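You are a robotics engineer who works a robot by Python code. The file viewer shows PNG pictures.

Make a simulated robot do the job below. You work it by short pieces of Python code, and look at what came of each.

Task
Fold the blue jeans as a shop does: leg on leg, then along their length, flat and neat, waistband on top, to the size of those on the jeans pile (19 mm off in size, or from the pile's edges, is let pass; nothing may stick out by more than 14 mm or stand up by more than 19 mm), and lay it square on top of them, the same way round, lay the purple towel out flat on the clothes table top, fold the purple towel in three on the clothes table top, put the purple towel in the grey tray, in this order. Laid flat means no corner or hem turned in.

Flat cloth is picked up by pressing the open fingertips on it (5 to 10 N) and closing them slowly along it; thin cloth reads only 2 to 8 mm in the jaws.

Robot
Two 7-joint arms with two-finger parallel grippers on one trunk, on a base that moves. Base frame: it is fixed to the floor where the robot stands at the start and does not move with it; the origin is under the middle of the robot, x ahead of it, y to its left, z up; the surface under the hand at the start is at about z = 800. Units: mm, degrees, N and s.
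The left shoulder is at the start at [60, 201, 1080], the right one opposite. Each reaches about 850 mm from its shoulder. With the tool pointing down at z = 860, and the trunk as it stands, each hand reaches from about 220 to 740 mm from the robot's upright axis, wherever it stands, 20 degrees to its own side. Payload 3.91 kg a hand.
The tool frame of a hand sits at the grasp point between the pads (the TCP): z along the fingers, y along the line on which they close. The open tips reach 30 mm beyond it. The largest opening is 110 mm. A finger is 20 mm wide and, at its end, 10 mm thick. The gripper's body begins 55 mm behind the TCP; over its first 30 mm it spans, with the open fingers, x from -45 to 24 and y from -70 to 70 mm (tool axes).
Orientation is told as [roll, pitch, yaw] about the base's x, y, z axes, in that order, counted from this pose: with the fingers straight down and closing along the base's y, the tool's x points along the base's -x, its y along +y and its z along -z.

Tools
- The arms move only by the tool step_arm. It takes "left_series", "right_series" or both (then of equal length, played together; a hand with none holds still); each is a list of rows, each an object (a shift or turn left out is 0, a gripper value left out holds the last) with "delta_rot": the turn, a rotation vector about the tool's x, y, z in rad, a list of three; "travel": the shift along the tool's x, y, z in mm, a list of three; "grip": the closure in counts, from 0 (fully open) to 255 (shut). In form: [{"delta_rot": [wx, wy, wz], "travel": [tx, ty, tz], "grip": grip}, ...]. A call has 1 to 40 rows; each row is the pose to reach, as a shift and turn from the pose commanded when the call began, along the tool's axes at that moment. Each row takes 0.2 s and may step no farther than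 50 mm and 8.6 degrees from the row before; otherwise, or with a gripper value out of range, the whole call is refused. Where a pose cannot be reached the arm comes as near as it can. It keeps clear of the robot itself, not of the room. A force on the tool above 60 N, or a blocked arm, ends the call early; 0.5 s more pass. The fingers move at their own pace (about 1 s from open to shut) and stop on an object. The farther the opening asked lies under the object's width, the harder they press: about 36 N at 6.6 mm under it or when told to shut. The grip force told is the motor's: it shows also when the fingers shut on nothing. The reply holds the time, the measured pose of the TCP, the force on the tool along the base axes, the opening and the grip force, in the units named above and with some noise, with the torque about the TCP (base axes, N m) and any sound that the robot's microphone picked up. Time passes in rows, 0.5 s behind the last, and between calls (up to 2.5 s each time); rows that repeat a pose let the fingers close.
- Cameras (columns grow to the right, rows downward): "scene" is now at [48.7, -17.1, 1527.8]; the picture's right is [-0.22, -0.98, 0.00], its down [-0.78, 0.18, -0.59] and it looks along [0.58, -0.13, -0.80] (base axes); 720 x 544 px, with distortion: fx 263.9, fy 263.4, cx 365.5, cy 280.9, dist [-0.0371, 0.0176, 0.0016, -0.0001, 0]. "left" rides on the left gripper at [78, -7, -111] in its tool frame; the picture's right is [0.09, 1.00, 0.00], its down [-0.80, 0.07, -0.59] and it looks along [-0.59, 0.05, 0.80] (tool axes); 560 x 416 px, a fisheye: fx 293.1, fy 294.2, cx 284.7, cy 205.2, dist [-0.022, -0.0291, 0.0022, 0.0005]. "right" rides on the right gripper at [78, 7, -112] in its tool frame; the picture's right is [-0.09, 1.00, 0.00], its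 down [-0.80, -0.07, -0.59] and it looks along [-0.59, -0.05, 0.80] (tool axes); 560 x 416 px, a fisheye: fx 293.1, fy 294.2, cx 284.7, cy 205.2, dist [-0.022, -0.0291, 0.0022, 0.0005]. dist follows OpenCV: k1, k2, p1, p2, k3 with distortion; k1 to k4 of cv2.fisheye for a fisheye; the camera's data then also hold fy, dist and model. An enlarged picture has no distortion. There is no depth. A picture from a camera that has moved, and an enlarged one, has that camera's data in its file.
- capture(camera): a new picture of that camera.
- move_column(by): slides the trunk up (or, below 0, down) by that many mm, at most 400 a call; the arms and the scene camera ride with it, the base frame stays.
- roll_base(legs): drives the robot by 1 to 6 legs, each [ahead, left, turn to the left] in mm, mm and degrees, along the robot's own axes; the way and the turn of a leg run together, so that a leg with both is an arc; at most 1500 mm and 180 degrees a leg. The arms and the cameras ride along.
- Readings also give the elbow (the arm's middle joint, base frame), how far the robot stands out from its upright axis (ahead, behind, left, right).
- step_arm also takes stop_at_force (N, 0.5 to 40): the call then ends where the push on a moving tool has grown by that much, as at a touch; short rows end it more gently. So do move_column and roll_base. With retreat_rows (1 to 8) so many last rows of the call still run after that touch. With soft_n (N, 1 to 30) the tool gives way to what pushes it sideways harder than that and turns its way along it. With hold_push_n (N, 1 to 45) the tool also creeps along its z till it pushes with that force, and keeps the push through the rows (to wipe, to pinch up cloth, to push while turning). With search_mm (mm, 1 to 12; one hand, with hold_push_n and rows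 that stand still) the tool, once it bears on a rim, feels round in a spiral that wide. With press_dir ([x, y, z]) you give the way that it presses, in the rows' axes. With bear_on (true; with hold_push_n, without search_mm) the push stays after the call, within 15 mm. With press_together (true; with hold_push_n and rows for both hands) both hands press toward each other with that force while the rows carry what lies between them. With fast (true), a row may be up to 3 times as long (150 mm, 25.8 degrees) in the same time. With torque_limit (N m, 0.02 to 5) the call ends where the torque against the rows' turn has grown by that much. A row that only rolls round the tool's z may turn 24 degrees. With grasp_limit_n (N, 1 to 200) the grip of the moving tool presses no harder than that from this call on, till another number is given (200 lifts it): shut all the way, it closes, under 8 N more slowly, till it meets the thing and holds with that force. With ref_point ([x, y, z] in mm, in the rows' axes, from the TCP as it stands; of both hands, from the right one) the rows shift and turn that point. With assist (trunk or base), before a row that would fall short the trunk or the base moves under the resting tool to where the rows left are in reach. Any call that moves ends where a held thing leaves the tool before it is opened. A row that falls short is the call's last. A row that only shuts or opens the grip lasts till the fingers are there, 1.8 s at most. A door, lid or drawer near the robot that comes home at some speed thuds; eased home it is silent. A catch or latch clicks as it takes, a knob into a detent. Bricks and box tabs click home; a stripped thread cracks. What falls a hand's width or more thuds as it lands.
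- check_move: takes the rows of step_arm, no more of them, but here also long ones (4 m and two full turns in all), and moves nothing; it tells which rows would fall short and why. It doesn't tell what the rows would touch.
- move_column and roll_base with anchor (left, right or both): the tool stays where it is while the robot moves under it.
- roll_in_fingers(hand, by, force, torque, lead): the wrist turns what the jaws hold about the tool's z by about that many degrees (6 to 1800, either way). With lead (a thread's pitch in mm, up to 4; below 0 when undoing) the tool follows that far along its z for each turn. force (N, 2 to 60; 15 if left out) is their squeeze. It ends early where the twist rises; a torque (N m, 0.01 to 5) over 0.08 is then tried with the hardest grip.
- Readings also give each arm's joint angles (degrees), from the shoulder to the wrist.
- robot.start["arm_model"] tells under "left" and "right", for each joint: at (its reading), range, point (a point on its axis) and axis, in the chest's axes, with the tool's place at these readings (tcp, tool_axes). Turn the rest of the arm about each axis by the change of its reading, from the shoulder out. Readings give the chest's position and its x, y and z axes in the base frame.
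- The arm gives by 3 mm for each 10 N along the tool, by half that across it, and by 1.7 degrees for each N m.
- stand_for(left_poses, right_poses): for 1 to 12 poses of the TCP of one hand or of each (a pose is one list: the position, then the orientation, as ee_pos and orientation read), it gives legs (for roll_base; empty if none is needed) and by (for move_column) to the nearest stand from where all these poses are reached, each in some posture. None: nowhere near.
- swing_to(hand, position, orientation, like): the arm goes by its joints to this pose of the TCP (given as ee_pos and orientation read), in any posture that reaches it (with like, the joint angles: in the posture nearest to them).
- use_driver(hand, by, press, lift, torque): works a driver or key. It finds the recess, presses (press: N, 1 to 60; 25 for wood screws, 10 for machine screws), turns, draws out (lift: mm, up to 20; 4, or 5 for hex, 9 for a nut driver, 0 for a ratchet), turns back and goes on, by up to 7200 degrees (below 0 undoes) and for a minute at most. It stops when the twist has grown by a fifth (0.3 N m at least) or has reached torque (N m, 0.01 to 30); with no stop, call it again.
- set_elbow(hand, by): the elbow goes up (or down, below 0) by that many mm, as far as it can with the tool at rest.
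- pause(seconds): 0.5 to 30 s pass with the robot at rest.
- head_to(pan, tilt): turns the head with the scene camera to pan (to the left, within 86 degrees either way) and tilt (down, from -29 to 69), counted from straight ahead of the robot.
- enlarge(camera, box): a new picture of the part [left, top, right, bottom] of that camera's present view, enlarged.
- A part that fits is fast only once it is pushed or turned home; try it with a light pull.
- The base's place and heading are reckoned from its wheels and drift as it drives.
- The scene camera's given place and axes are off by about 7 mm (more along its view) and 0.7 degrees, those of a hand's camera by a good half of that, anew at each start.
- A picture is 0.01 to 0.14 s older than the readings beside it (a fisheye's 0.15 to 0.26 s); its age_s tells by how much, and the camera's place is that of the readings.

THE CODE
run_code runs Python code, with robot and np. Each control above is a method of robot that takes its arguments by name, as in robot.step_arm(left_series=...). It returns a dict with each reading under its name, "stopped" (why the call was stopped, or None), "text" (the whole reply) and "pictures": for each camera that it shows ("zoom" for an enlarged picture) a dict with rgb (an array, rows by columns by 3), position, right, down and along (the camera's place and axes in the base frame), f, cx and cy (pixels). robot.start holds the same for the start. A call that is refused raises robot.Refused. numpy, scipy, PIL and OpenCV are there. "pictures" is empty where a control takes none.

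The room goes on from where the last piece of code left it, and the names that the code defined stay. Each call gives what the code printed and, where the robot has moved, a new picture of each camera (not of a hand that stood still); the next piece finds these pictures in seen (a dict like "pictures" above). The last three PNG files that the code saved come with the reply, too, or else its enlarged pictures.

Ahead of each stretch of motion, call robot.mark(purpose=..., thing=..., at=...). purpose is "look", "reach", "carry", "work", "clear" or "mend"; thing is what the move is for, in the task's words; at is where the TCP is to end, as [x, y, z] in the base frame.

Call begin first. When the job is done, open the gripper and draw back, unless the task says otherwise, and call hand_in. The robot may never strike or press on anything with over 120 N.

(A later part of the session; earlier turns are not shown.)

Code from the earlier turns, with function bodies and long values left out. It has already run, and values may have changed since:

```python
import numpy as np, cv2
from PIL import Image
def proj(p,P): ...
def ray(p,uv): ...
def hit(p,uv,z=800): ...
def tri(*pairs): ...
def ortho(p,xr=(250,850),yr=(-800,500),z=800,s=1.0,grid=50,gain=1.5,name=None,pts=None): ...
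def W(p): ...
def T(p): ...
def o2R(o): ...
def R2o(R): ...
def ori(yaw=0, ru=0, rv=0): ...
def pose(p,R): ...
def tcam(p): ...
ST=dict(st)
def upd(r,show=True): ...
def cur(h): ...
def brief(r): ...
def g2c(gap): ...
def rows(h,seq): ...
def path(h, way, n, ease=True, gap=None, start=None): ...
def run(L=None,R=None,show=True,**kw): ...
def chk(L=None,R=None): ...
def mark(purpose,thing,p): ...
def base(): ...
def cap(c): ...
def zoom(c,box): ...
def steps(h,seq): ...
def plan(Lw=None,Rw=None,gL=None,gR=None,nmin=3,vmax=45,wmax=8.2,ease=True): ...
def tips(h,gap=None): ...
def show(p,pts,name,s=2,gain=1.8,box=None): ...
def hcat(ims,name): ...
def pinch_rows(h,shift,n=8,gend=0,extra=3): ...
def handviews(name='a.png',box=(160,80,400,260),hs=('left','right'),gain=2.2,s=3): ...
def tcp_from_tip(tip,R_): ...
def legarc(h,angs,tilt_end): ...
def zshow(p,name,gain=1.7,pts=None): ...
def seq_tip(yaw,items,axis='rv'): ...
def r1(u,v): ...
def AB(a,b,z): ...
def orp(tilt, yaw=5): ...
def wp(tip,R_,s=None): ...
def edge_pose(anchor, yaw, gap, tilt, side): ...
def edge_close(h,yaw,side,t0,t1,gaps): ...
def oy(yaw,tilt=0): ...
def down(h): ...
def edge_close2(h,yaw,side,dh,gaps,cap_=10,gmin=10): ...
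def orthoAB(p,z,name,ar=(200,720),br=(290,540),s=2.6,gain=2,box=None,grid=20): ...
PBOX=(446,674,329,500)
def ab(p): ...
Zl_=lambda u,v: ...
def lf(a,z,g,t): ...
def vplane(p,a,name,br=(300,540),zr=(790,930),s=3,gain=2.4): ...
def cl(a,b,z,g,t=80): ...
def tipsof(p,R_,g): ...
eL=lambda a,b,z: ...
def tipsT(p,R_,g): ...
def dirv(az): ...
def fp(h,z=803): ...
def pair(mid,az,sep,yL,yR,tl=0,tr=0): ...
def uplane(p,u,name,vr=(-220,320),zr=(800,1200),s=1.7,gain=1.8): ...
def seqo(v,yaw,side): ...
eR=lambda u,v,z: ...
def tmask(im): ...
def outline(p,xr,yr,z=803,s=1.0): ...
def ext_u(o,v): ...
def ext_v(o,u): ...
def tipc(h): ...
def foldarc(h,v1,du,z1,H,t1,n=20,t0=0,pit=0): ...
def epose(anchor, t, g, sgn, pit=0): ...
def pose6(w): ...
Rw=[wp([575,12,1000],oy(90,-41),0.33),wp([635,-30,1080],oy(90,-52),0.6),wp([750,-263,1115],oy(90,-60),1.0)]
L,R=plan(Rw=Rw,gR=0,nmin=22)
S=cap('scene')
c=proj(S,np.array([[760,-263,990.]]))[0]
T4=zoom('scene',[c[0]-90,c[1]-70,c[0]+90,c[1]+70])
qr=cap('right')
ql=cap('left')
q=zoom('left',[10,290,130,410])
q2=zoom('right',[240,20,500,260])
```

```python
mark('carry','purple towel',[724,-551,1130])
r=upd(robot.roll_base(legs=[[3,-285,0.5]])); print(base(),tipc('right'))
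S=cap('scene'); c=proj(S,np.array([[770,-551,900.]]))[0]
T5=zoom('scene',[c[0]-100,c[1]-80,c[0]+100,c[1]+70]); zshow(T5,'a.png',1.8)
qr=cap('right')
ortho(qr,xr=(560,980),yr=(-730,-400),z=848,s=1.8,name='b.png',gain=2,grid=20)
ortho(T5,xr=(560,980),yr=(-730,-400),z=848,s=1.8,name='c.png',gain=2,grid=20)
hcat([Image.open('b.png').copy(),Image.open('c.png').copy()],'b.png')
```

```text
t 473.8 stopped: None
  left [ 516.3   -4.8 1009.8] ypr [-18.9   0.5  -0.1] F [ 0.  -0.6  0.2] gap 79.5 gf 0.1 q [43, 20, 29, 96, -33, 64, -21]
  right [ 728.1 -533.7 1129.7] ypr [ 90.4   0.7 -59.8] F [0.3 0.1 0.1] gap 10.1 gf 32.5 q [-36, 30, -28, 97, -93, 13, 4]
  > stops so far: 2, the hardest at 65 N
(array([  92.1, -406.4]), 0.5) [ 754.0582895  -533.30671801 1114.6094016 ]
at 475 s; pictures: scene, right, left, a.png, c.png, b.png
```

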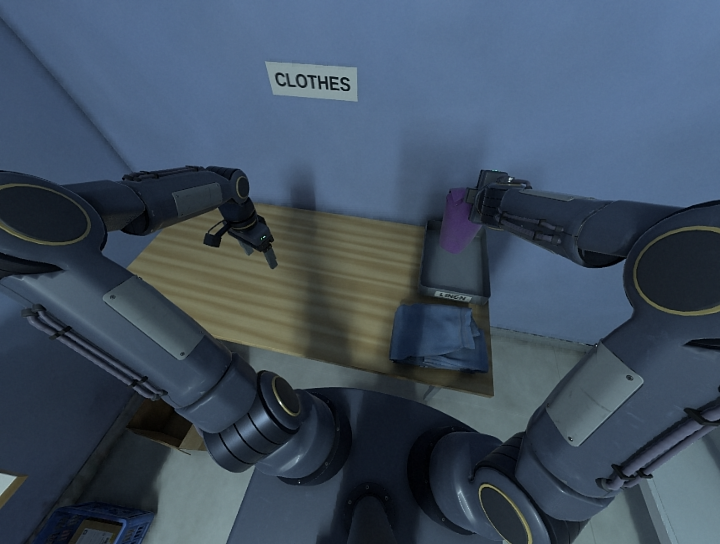

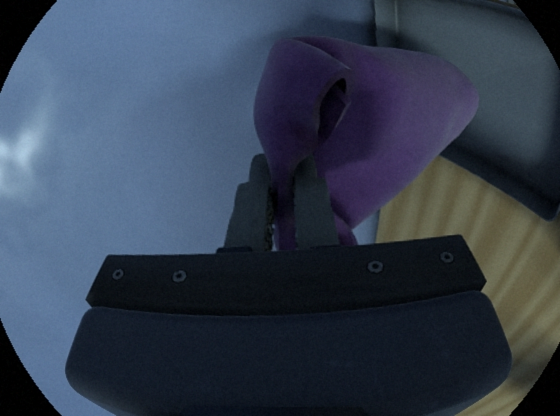

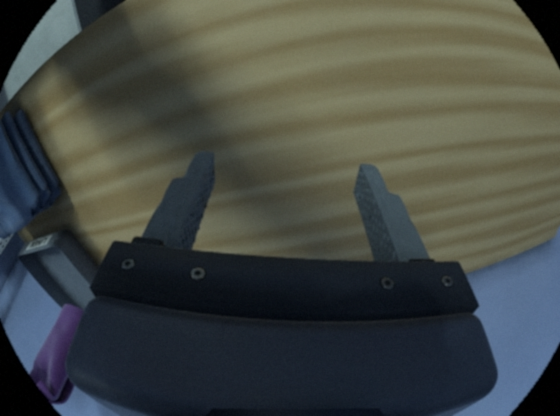

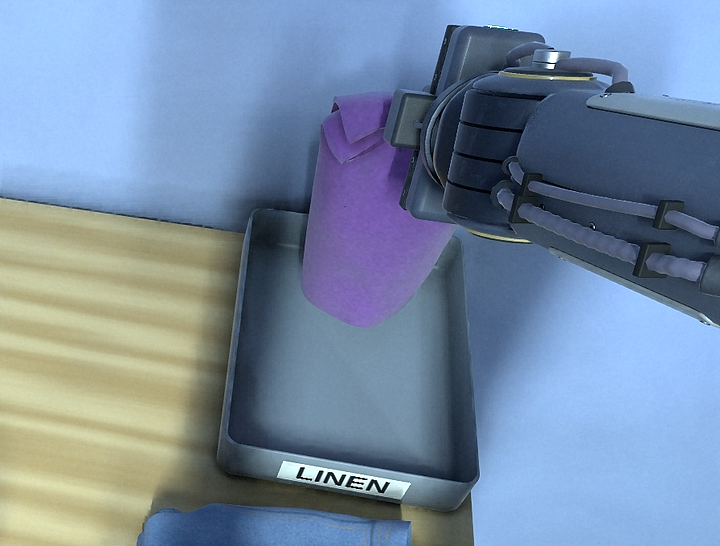

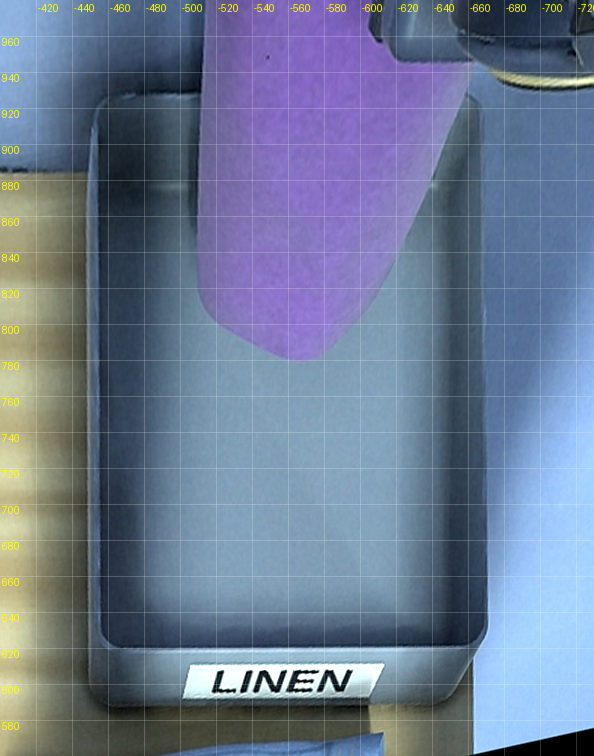

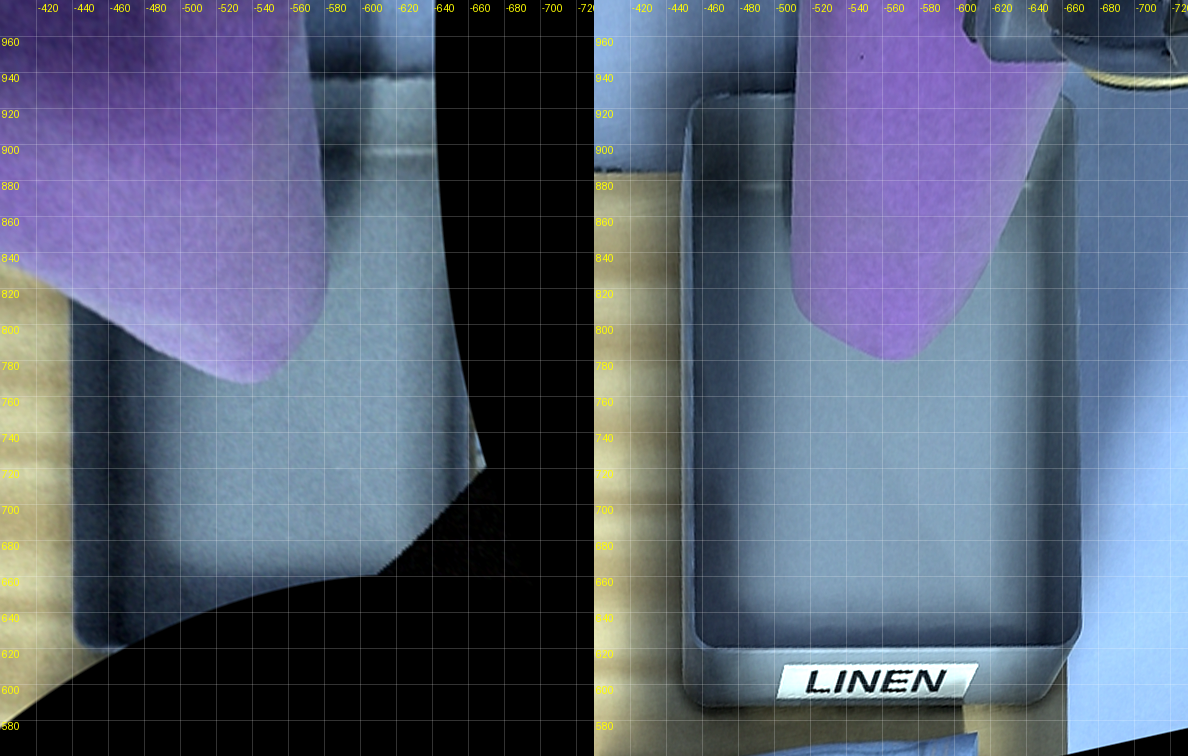

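```python
Rw=[wp([778,-548,1066],oy(90,-60),0.35),wp([830,-550,1050],oy(90,-62),0.65),wp([886,-550,1046],oy(90,-65),1.0)]
L,R=plan(Rw=Rw,gR=0,nmin=13); chk(R=R)
mark('carry','purple towel',R[-1][0])
r=run(R=R)
S=cap('scene'); c=proj(S,np.array([[850,-551,900.]]))[0]
T5=zoom('scene',[c[0]-80,c[1]-60,c[0]+80,c[1]+70]); zshow(T5,'a.png',2)
q2=zoom('right',[240,10,520,260]); zshow(q2,'b.png',2.8)
```

```text
every row is in reach
t 480.2 stopped: None
  left [ 516.2   -5.9 1010.3] ypr [-19.    0.5  -0.1] F [-0.1 -1.1  0.2] gap 79.5 gf 0.0 q [43, 20, 29, 96, -33, 64, -21]
  right [ 858.4 -551.4 1058.2] ypr [ 89.9   0.2 -64.7] F [ 0.2 -0.5  0.2] gap 10.1 gf 32.3 q [-17, 52, -17, 72, -124, 10, 31]
  > right joints allow a turn about the tool's z of: [230.0, -250.0]
  > stops so far: 2, the hardest at 65 N
at 480 s; pictures: scene, right, a.png, b.png
```

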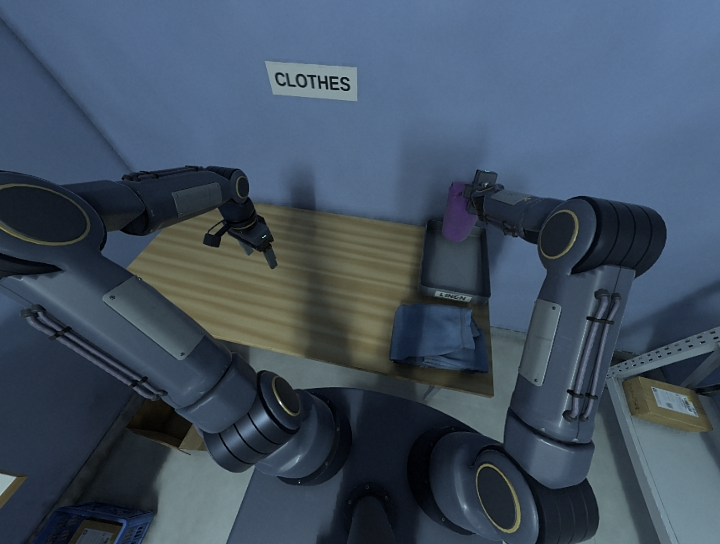

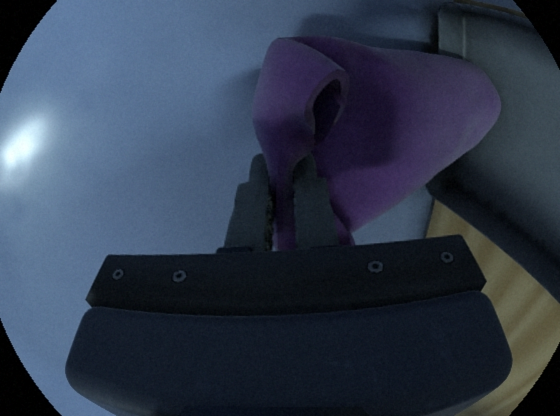

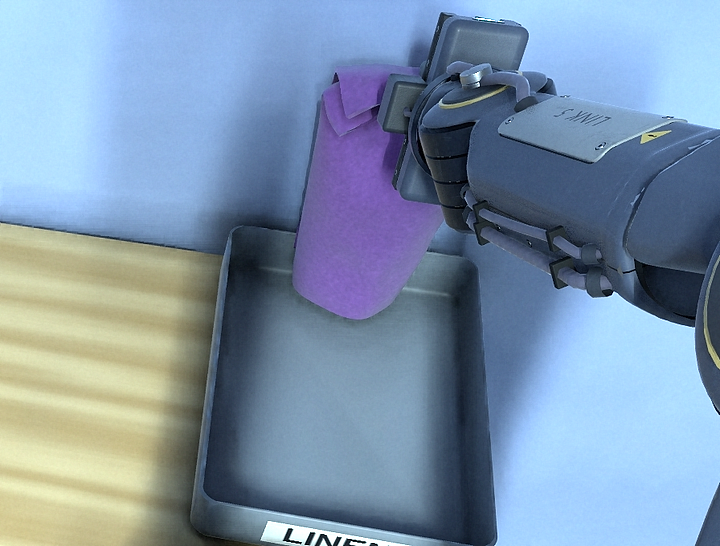

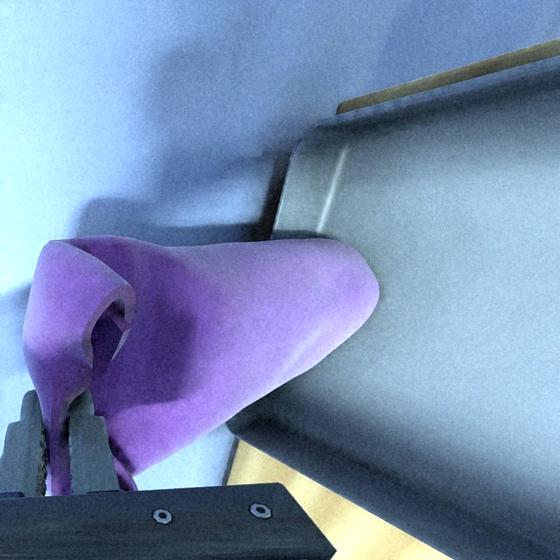

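```python
print(tri((T5,[355,320]),(q2,[380,290])))
for z in(804,812,820): print(z,np.round(hit(T5,np.array([[294,285],[320,310],[355,320],[385,308]]),z)[:,:2]).tolist(),np.round(hit(q2,np.array([[380,290],[360,255],[330,238],[350,340]]),z)[:,:2]).tolist())
q=zoom('left',[10,290,130,410]); zshow(q,'a.png',2.6)
```

```text
(array([ 871.1, -571.2,  811.9]), array([4.4, 4.4]))
804 [[908.0, -520.0], [881.0, -545.0], [875.0, -576.0], [896.0, -602.0]] [[878.0, -566.0], [898.0, -586.0], [921.0, -595.0], [882.0, -531.0]]
812 [[899.0, -519.0], [872.0, -543.0], [867.0, -574.0], [888.0, -600.0]] [[874.0, -568.0], [894.0, -587.0], [917.0, -596.0], [878.0, -533.0]]
820 [[890.0, -517.0], [864.0, -541.0], [859.0, -572.0], [879.0, -598.0]] [[871.0, -569.0], [890.0, -588.0], [912.0, -597.0], [875.0, -536.0]]
at 480 s; pictures: a.png
```

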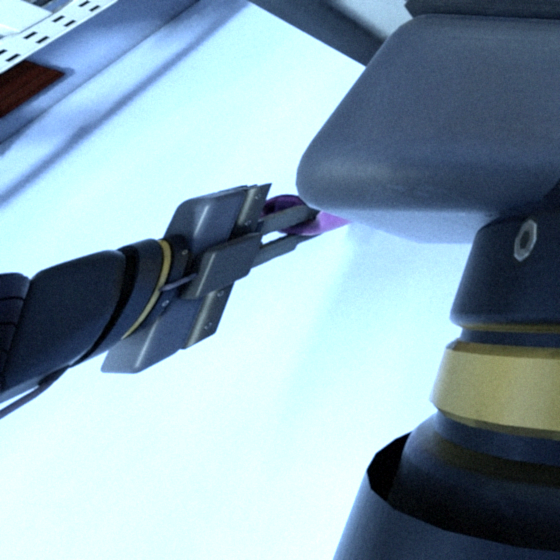

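```python
ks=[(874,1040,64,0.08),(848,1020,60,0.2),(803,988,52,0.38),(762,948,43,0.55),(728,903,34,0.72),(706,860,26,0.87),(698,834,20,1.0)]
Rw=[wp([u,-550,z],oy(90,-t),s) for u,z,t,s in ks]
L,R=plan(Rw=Rw,gR=0,nmin=22); chk(R=R)
mark('carry','purple towel',R[-1][0])
r=run(R=R)
S=cap('scene'); c=proj(S,np.array([[780,-551,830.]]))[0]
T5=zoom('scene',[c[0]-70,c[1]-60,c[0]+70,c[1]+60]); zshow(T5,'a.png',2)
q2=zoom('right',[40,0,480,270]); zshow(q2,'b.png',2.8)
```

```text
every row is in reach
t 485.5 stopped: None
  left [ 516.2   -5.5 1010.2] ypr [-19.    0.5  -0.1] F [-0.1 -0.5  0.3] gap 79.5 gf 0.0 q [43, 20, 29, 96, -33, 64, -21]
  right [ 689.3 -550.   860.6] ypr [ 89.9  -0.1 -20.3] F [-0.1 -0.   1. ] gap 9.5 gf 30.3 q [-40, 72, -59, 88, -117, -33, 53]
  > right joints allow a turn about the tool's z of: [120.0, -250.0]
  > stops so far: 2, the hardest at 65 N
at 486 s; pictures: scene, right, a.png, b.png
```

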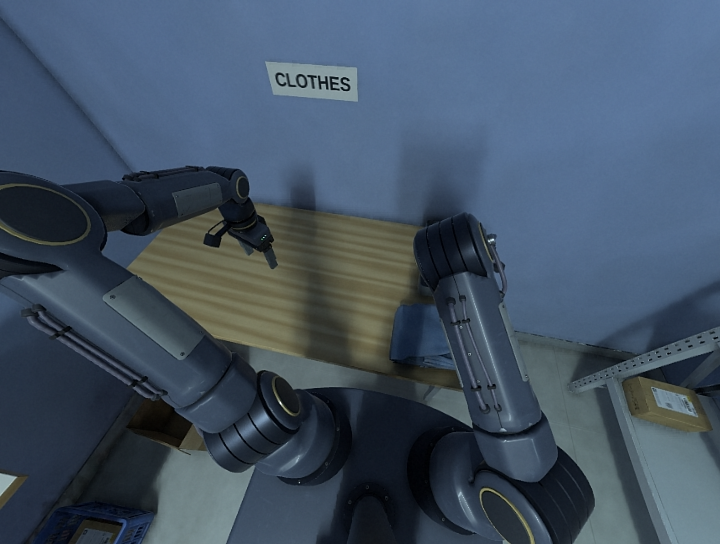

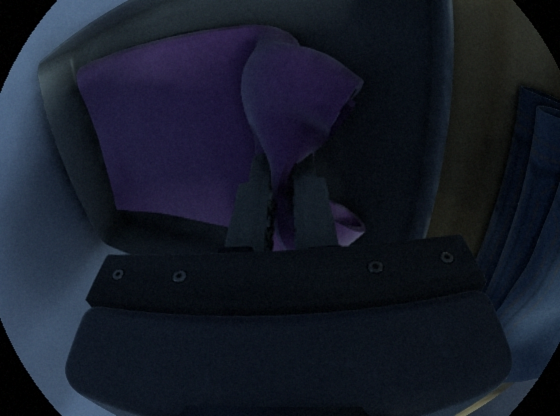

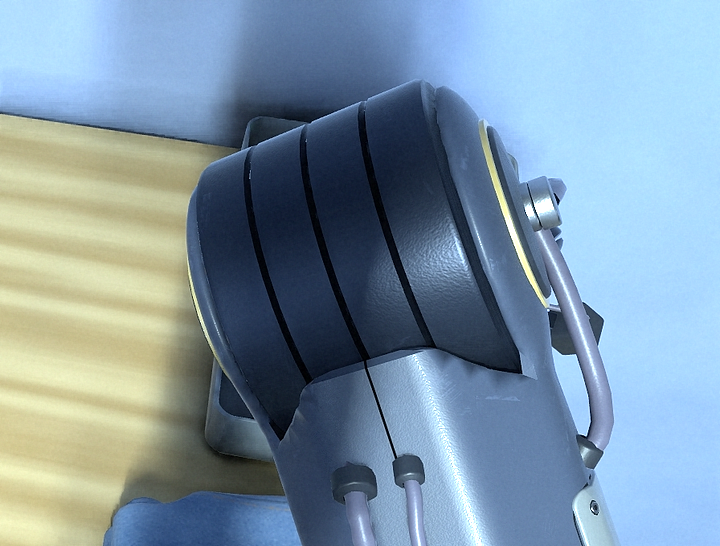

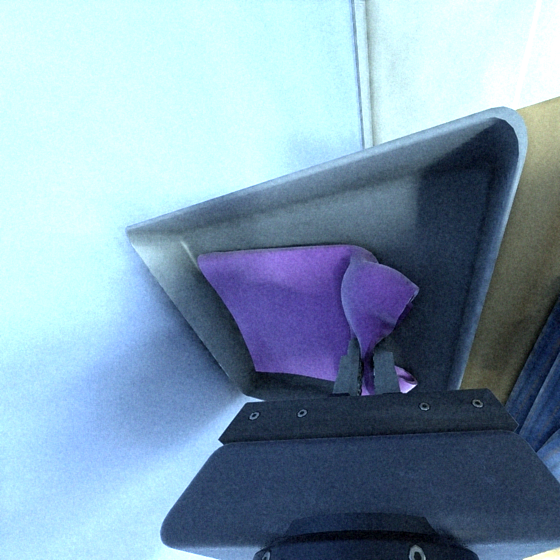

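```python
qr=cap('right')
ortho(qr,xr=(580,980),yr=(-690,-410),z=812,s=2.2,name='a.png',gain=3.2,grid=20)
q2=zoom('right',[200,0,420,260]); zshow(q2,'b.png',3.6); print(qr['position'],tipc('right'),T(ST['right_elbow']))
```

```text
[ 643.6076433  -627.87757683  962.5       ] [ 699.67987021 -550.03165818  832.46337482] [ 396.97904548 -448.88488218 1252.        ]
at 486 s; pictures: a.png, b.png
```

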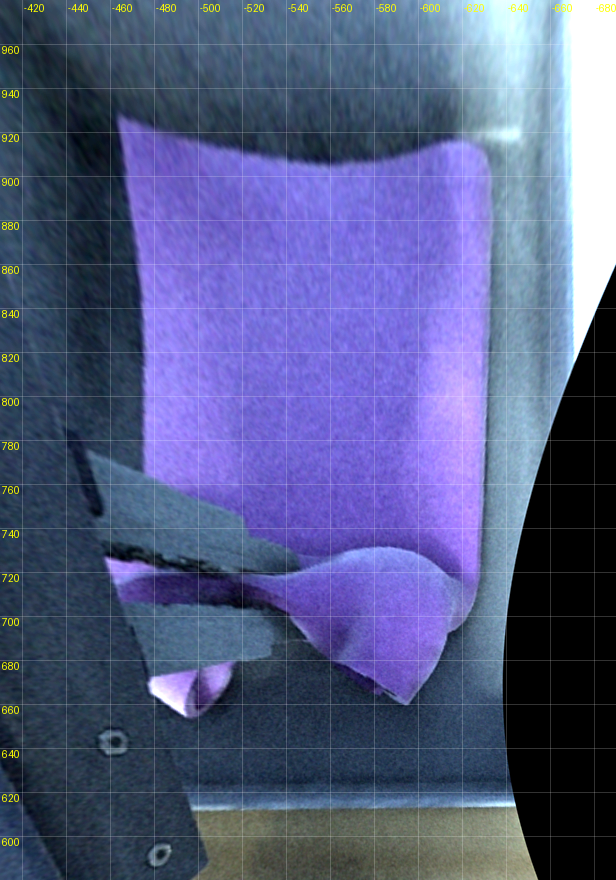

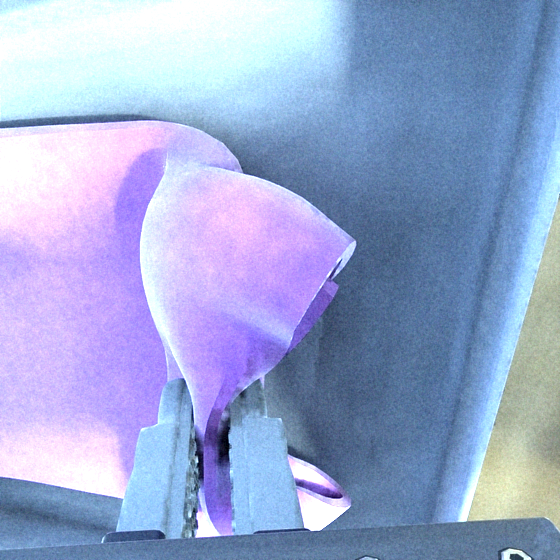

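```python
R=[wp([u,-550,z],oy(90,-t))+(0,) for u,z,t in [(694,829,18),(688,824,15),(684,820,12),(682,818,10)]]
eo=lambda u,z,g,t: edge_pose([u,-550,z],90,g,t,1)+(g,)
R+=[eo(688,819,16,8),eo(688,819,24,7),eo(688,820,32,6),eo(688,822,36,5),eo(689,828,36,4),eo(690,838,36,3),eo(692,852,36,2),eo(694,866,36,1),eo(695,876,36,0),eo(695,880,36,0)]
print(steps('right',R)); chk(R=R)
mark('clear','purple towel',R[-1][0])
r=run(R=R)
qr=cap('right')
ortho(qr,xr=(580,980),yr=(-690,-410),z=814,s=2.2,name='a.png',gain=3.2,grid=20)
q2=zoom('right',[160,0,440,260]); zshow(q2,'b.png',3.2)
```

```text
[np.float64(14.554650990990686), np.float64(3.0000000000000004)]
every row is in reach
t 488.7 stopped: None
  left [ 516.2   -5.5 1010.2] ypr [-19.    0.5  -0.1] F [-0.1 -0.8  0.2] gap 79.5 gf 0.0 q [43, 20, 29, 96, -33, 64, -21]
  right [ 676.3 -549.9  910. ] ypr [89.8 -0.3  0.2] F [ 0.3 -0.   0.5] gap 36.1 gf 0.1 q [-38, 74, -68, 72, -133, -67, 70]
  > right joints allow a turn about the tool's z of: [110.0, -250.0]
  > stops so far: 2, the hardest at 65 N
at 489 s; pictures: scene, right, a.png, b.png
```

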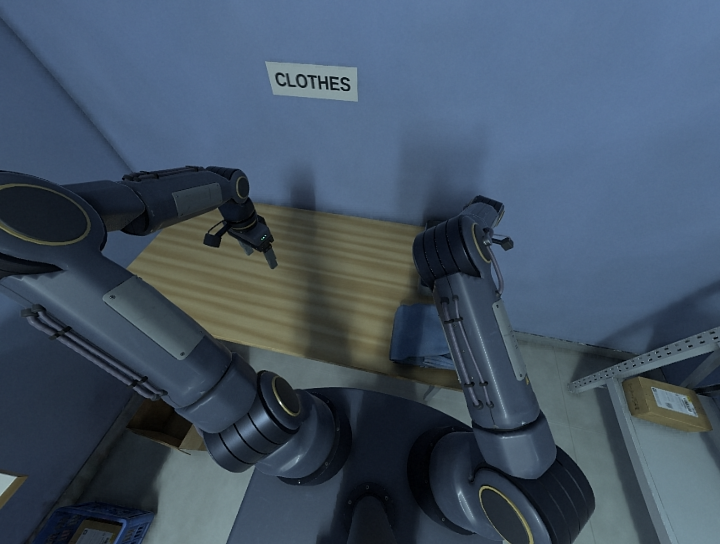

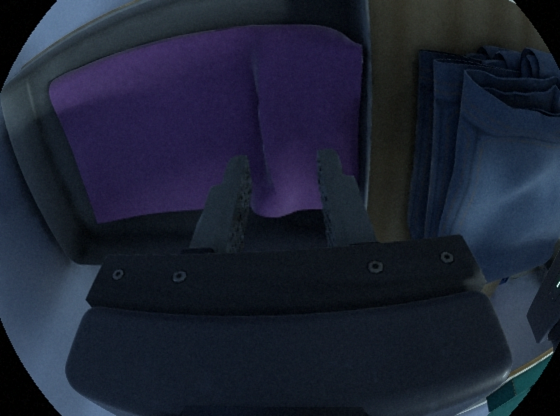

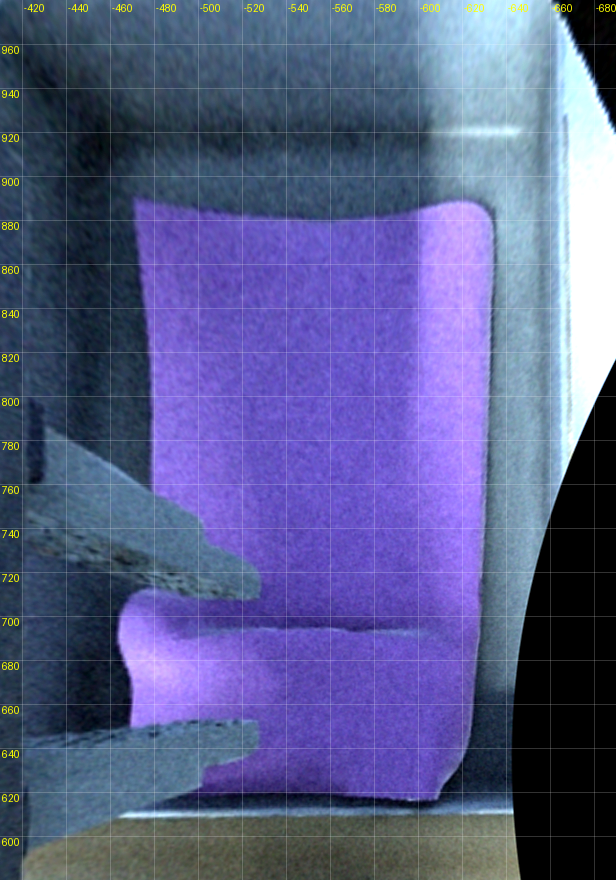

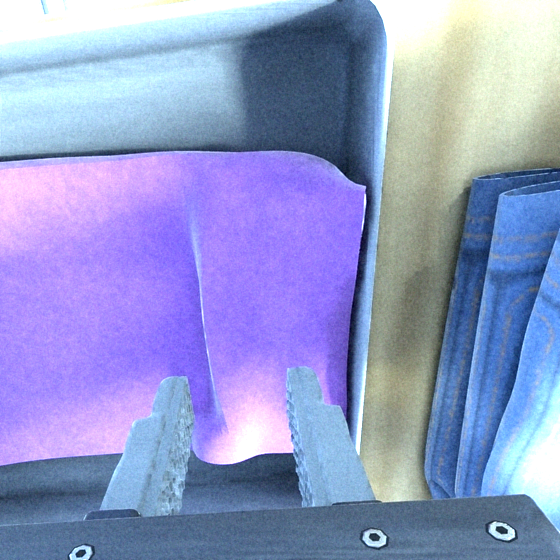

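```python
Rv=oy(90,0)
Rw=[wp([730,-555,868],Rv,0.55),wp([745,-558,822],Rv,1.0)]
L,R=plan(Rw=Rw,gR=30,nmin=7)
D=[wp([745+du,-558,822],Rv)+(None,) for du in (0,0,0,0,0,0,2,5,8,11,14,17,19,21,21)]
chk(R=R+D)
mark('mend','purple towel',D[-1][0])
r=run(R=R,show=False)
r=run(R=D,hold_push_n=3)
qr=cap('right')
ortho(qr,xr=(580,980),yr=(-690,-410),z=814,s=2.2,name='a.png',gain=3.2,grid=20)
q2=zoom('right',[100,0,500,260]); zshow(q2,'b.png',3.2); print(tipc('right'))
```

```text
every row is in reach
t 493.7 stopped: None
  left [ 516.1   -5.6 1010.2] ypr [-19.    0.5  -0.1] F [-0.2 -0.8  0.1] gap 79.5 gf 0.1 q [43, 20, 29, 96, -33, 64, -21]
  right [ 766.4 -558.1  846.3] ypr [89.8  0.1  0.1] F [-0.9  0.1  2.8] gap 30.0 gf 0.0 q [-20, 86, -66, 38, -131, -74, 80]
  > right joints allow a turn about the tool's z of: [90.0, -260.0]
  > stops so far: 2, the hardest at 65 N
[ 766.30397406 -558.04993949  816.30009139]
at 494 s; pictures: scene, right, a.png, b.png
```

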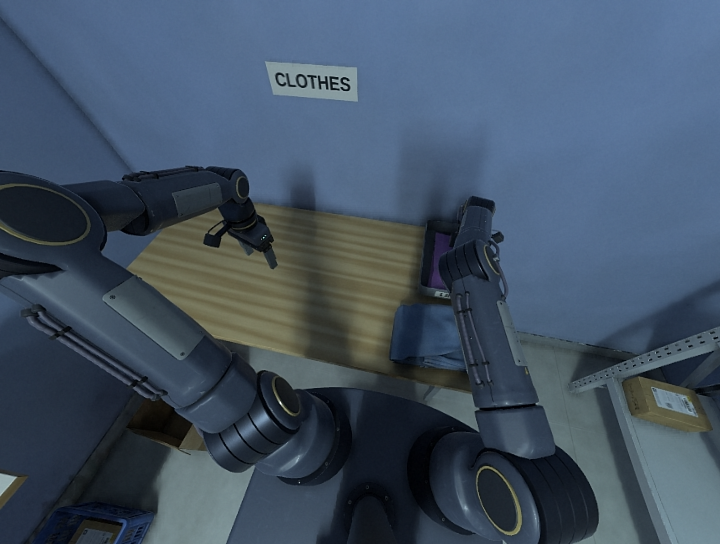

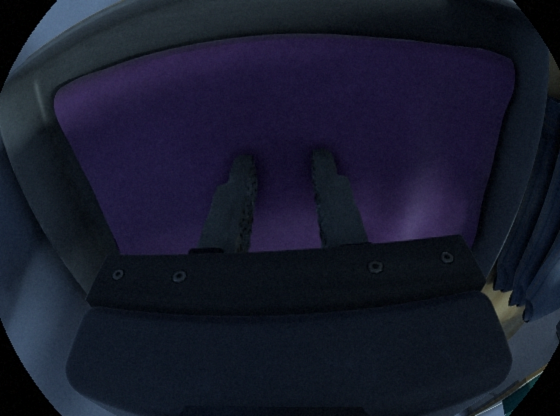

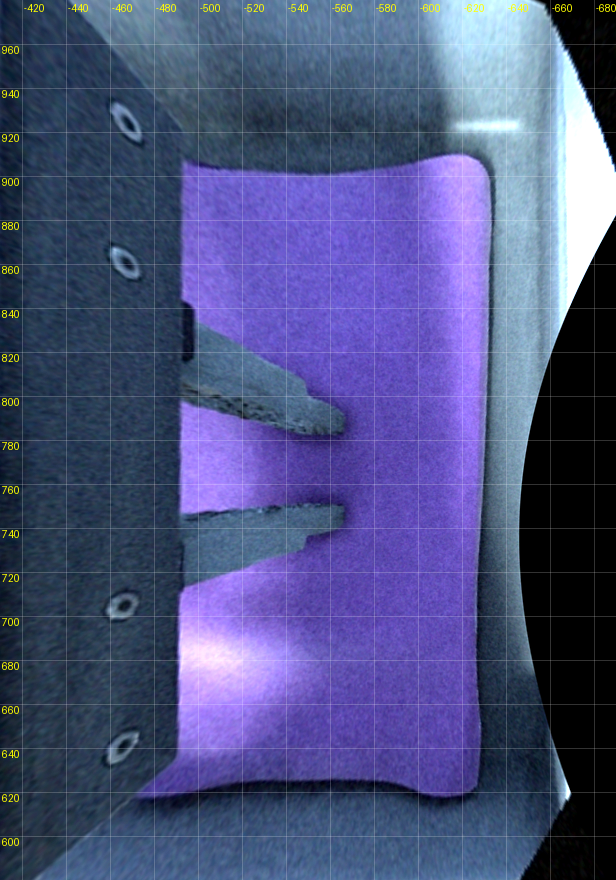

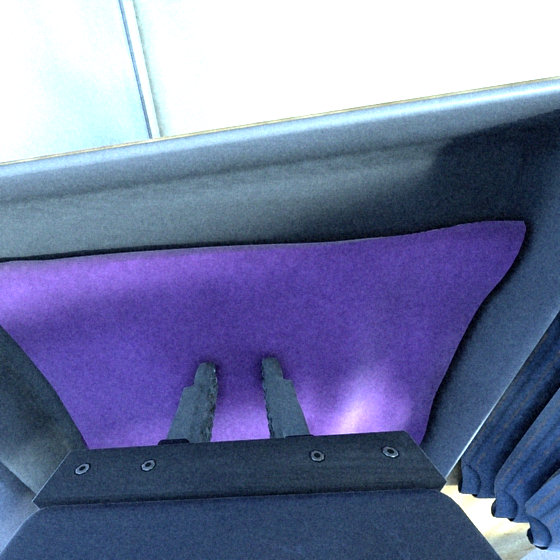

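```python
D=[wp([766+du,-558,816.3],Rv)+(None,) for du in (1,3,5,7,8,8)]
mark('mend','purple towel',D[-1][0])
r=run(R=D,hold_push_n=3,show=False)
Rw=[wp([774,-558,832],oy(90,-2),0.25),wp([745,-556,885],oy(90,-6),0.62),wp([690,-540,925],oy(90,-8),1.0)]
L,R=plan(Rw=Rw,gR=lambda s:30+60*np.clip((s-0.4)/0.5,0,1),nmin=9); chk(R=R)
mark('clear','purple towel',R[-1][0])
r=run(R=R)
qr=cap('right')
ortho(qr,xr=(580,980),yr=(-690,-410),z=817,s=2.2,name='a.png',gain=3.2,grid=20)
q2=zoom('right',[60,0,440,260]); zshow(q2,'b.png',3.2); print(tipc('right'))
```

```text
every row is in reach
t 497.7 stopped: None
  left [ 516.2   -5.5 1010.2] ypr [-19.    0.5  -0.1] F [-0.1 -0.6  0.1] gap 79.5 gf 0.0 q [43, 20, 29, 96, -33, 64, -21]
  right [ 685.7 -539.8  953.5] ypr [90.   0.3 -8.1] F [0.4 0.1 0.5] gap 90.4 gf 0.1 q [-44, 69, -70, 76, -131, -62, 68]
  > right joints allow a turn about the tool's z of: [110.0, -260.0]
  > stops so far: 2, the hardest at 65 N
[ 689.88561454 -539.68247773  923.7996974 ]
at 498 s; pictures: scene, right, a.png, b.png
```

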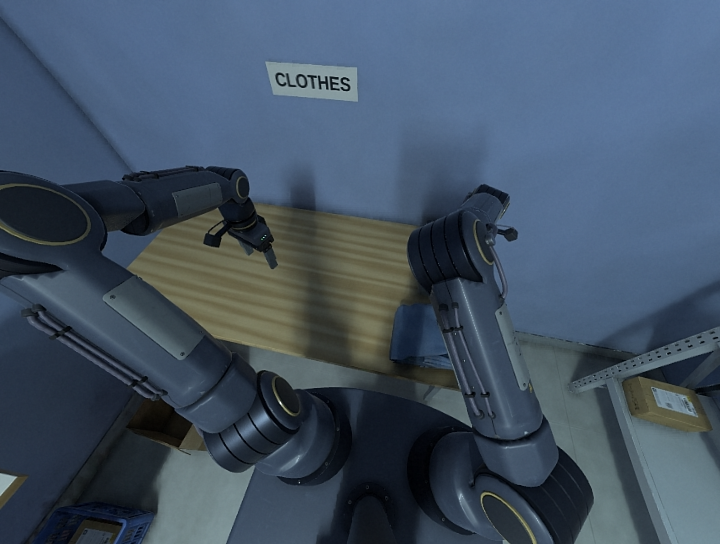

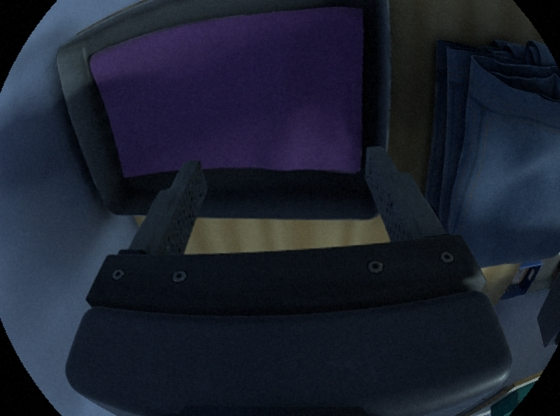

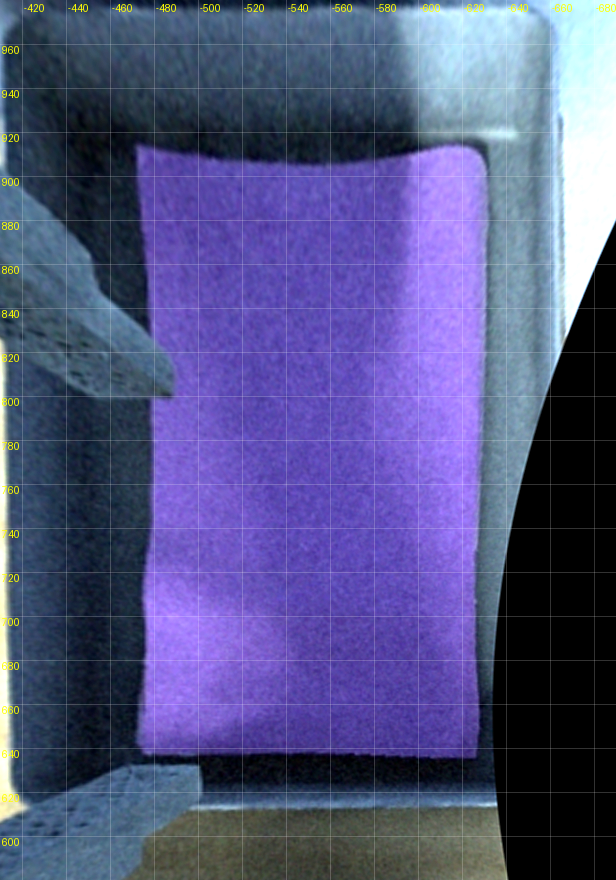

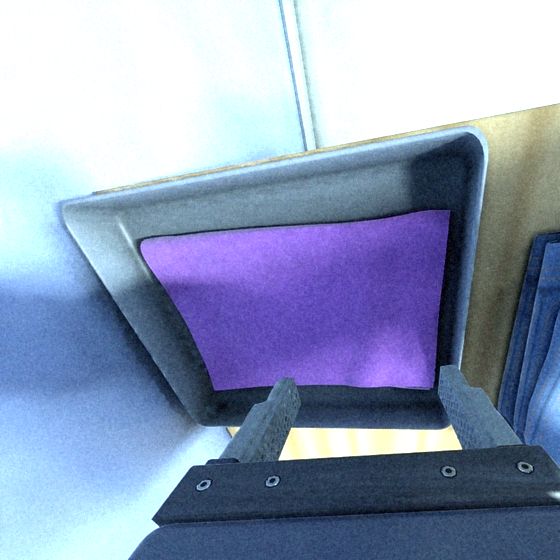

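```python
Rw=[wp([640,-640,990],oy(85,-10),0.4),wp([530,-830,1020],oy(70,-10),1.0)]
L,R=plan(Rw=Rw,gR=105,nmin=12); chk(R=R)
mark('clear','purple towel',R[-1][0])
r=run(R=R); print(T(ST['right_elbow']))
S=cap('scene'); c=proj(S,np.array([[640,-551,830.]]))[0]
T6=zoom('scene',[c[0]-115,c[1]-90,c[0]+115,c[1]+85]); zshow(T6,'a.png',2)
c=proj(S,np.array([[460,-520,870.]]))[0]
T7=zoom('scene',[c[0]-70,c[1]-53,c[0]+70,c[1]+53]); orthoAB(T7,872,'b.png',ar=(400,720),box=PBOX)
c=proj(S,np.array([[775,-551,820.]]))[0]
T8=zoom('scene',[c[0]-62,c[1]-47,c[0]+62,c[1]+47]); zshow(T8,'c.png',2.4)
```

```text
every row is in reach
t 500.8 stopped: None
  left [ 516.2   -6.2 1010.4] ypr [-19.    0.5  -0.1] F [-0.2 -0.6  0.3] gap 79.5 gf 0.1 q [43, 20, 29, 96, -33, 64, -21]
  right [ 524.5 -828.7 1051.1] ypr [70.4 -3.4 -9.2] F [0.3 0.2 0.6] gap 104.4 gf 0.1 q [-36, 42, -92, 96, -142, -62, 49]
  > right joints allow a turn about the tool's z of: [140.0, -230.0]
  > stops so far: 2, the hardest at 65 N
[ 333.99400517 -569.65691825 1364.        ]
at 501 s; pictures: scene, right, a.png, b.png, c.png
```

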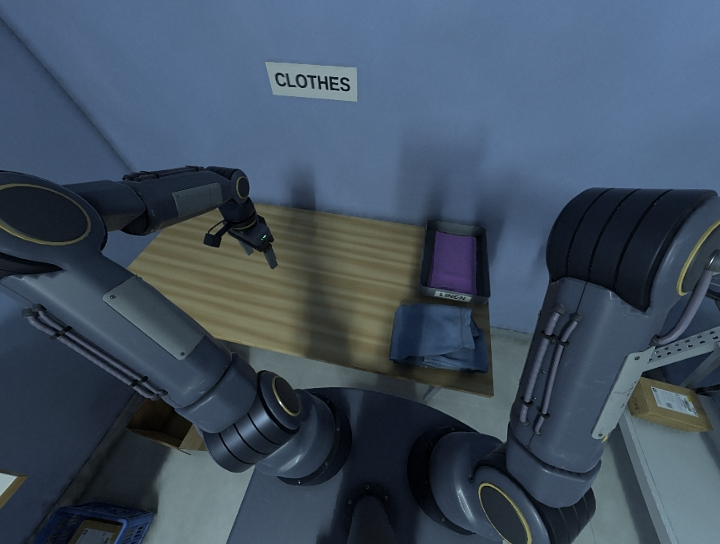

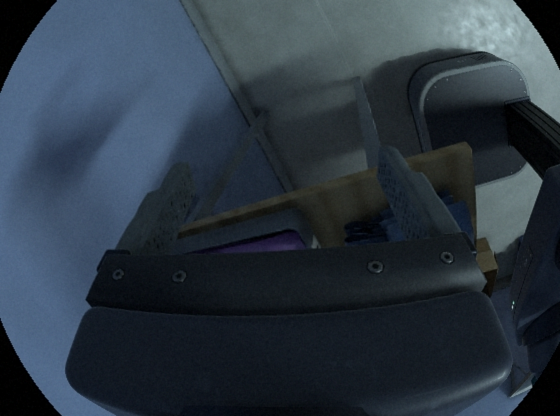

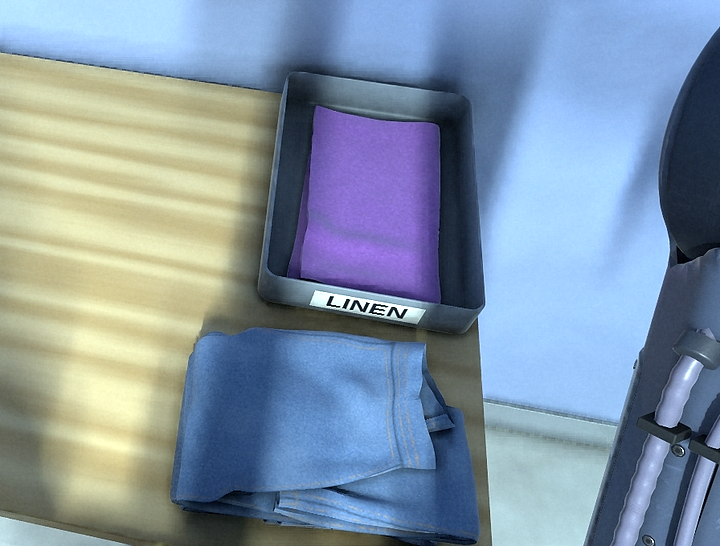

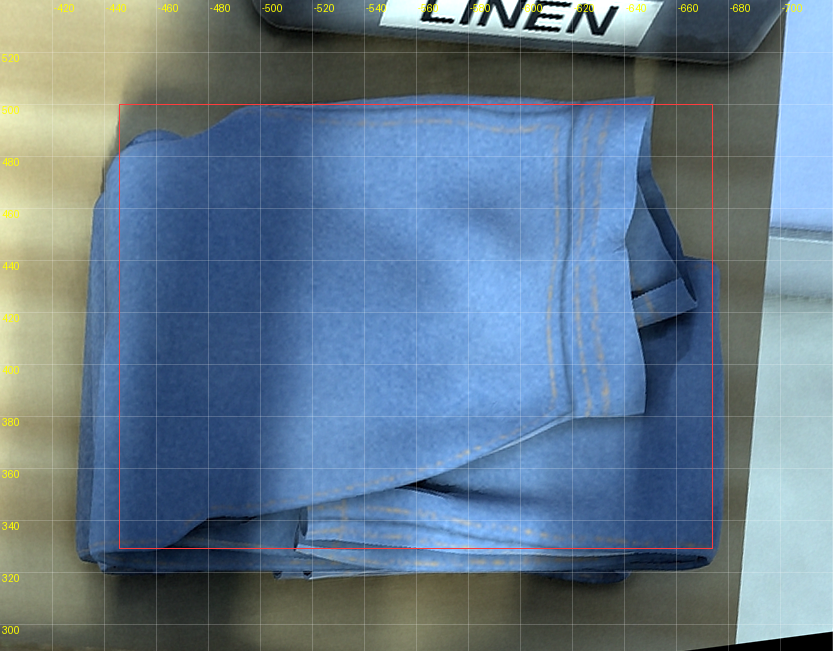

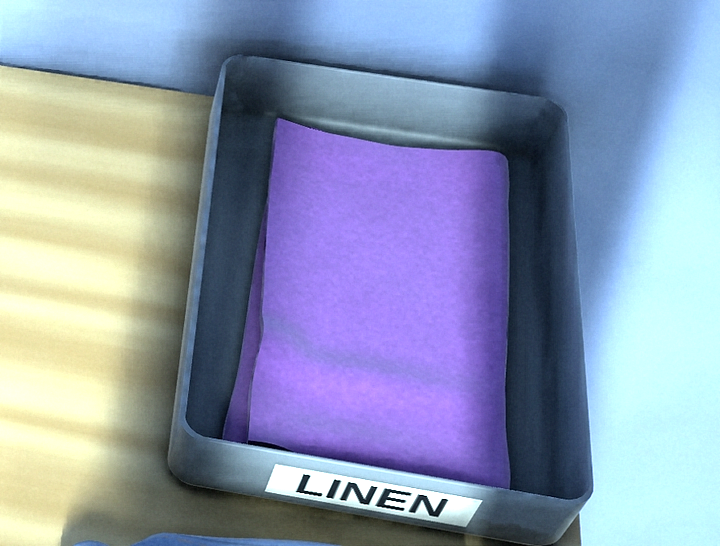

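Request:
hand_in()

```text
Handed in.
```

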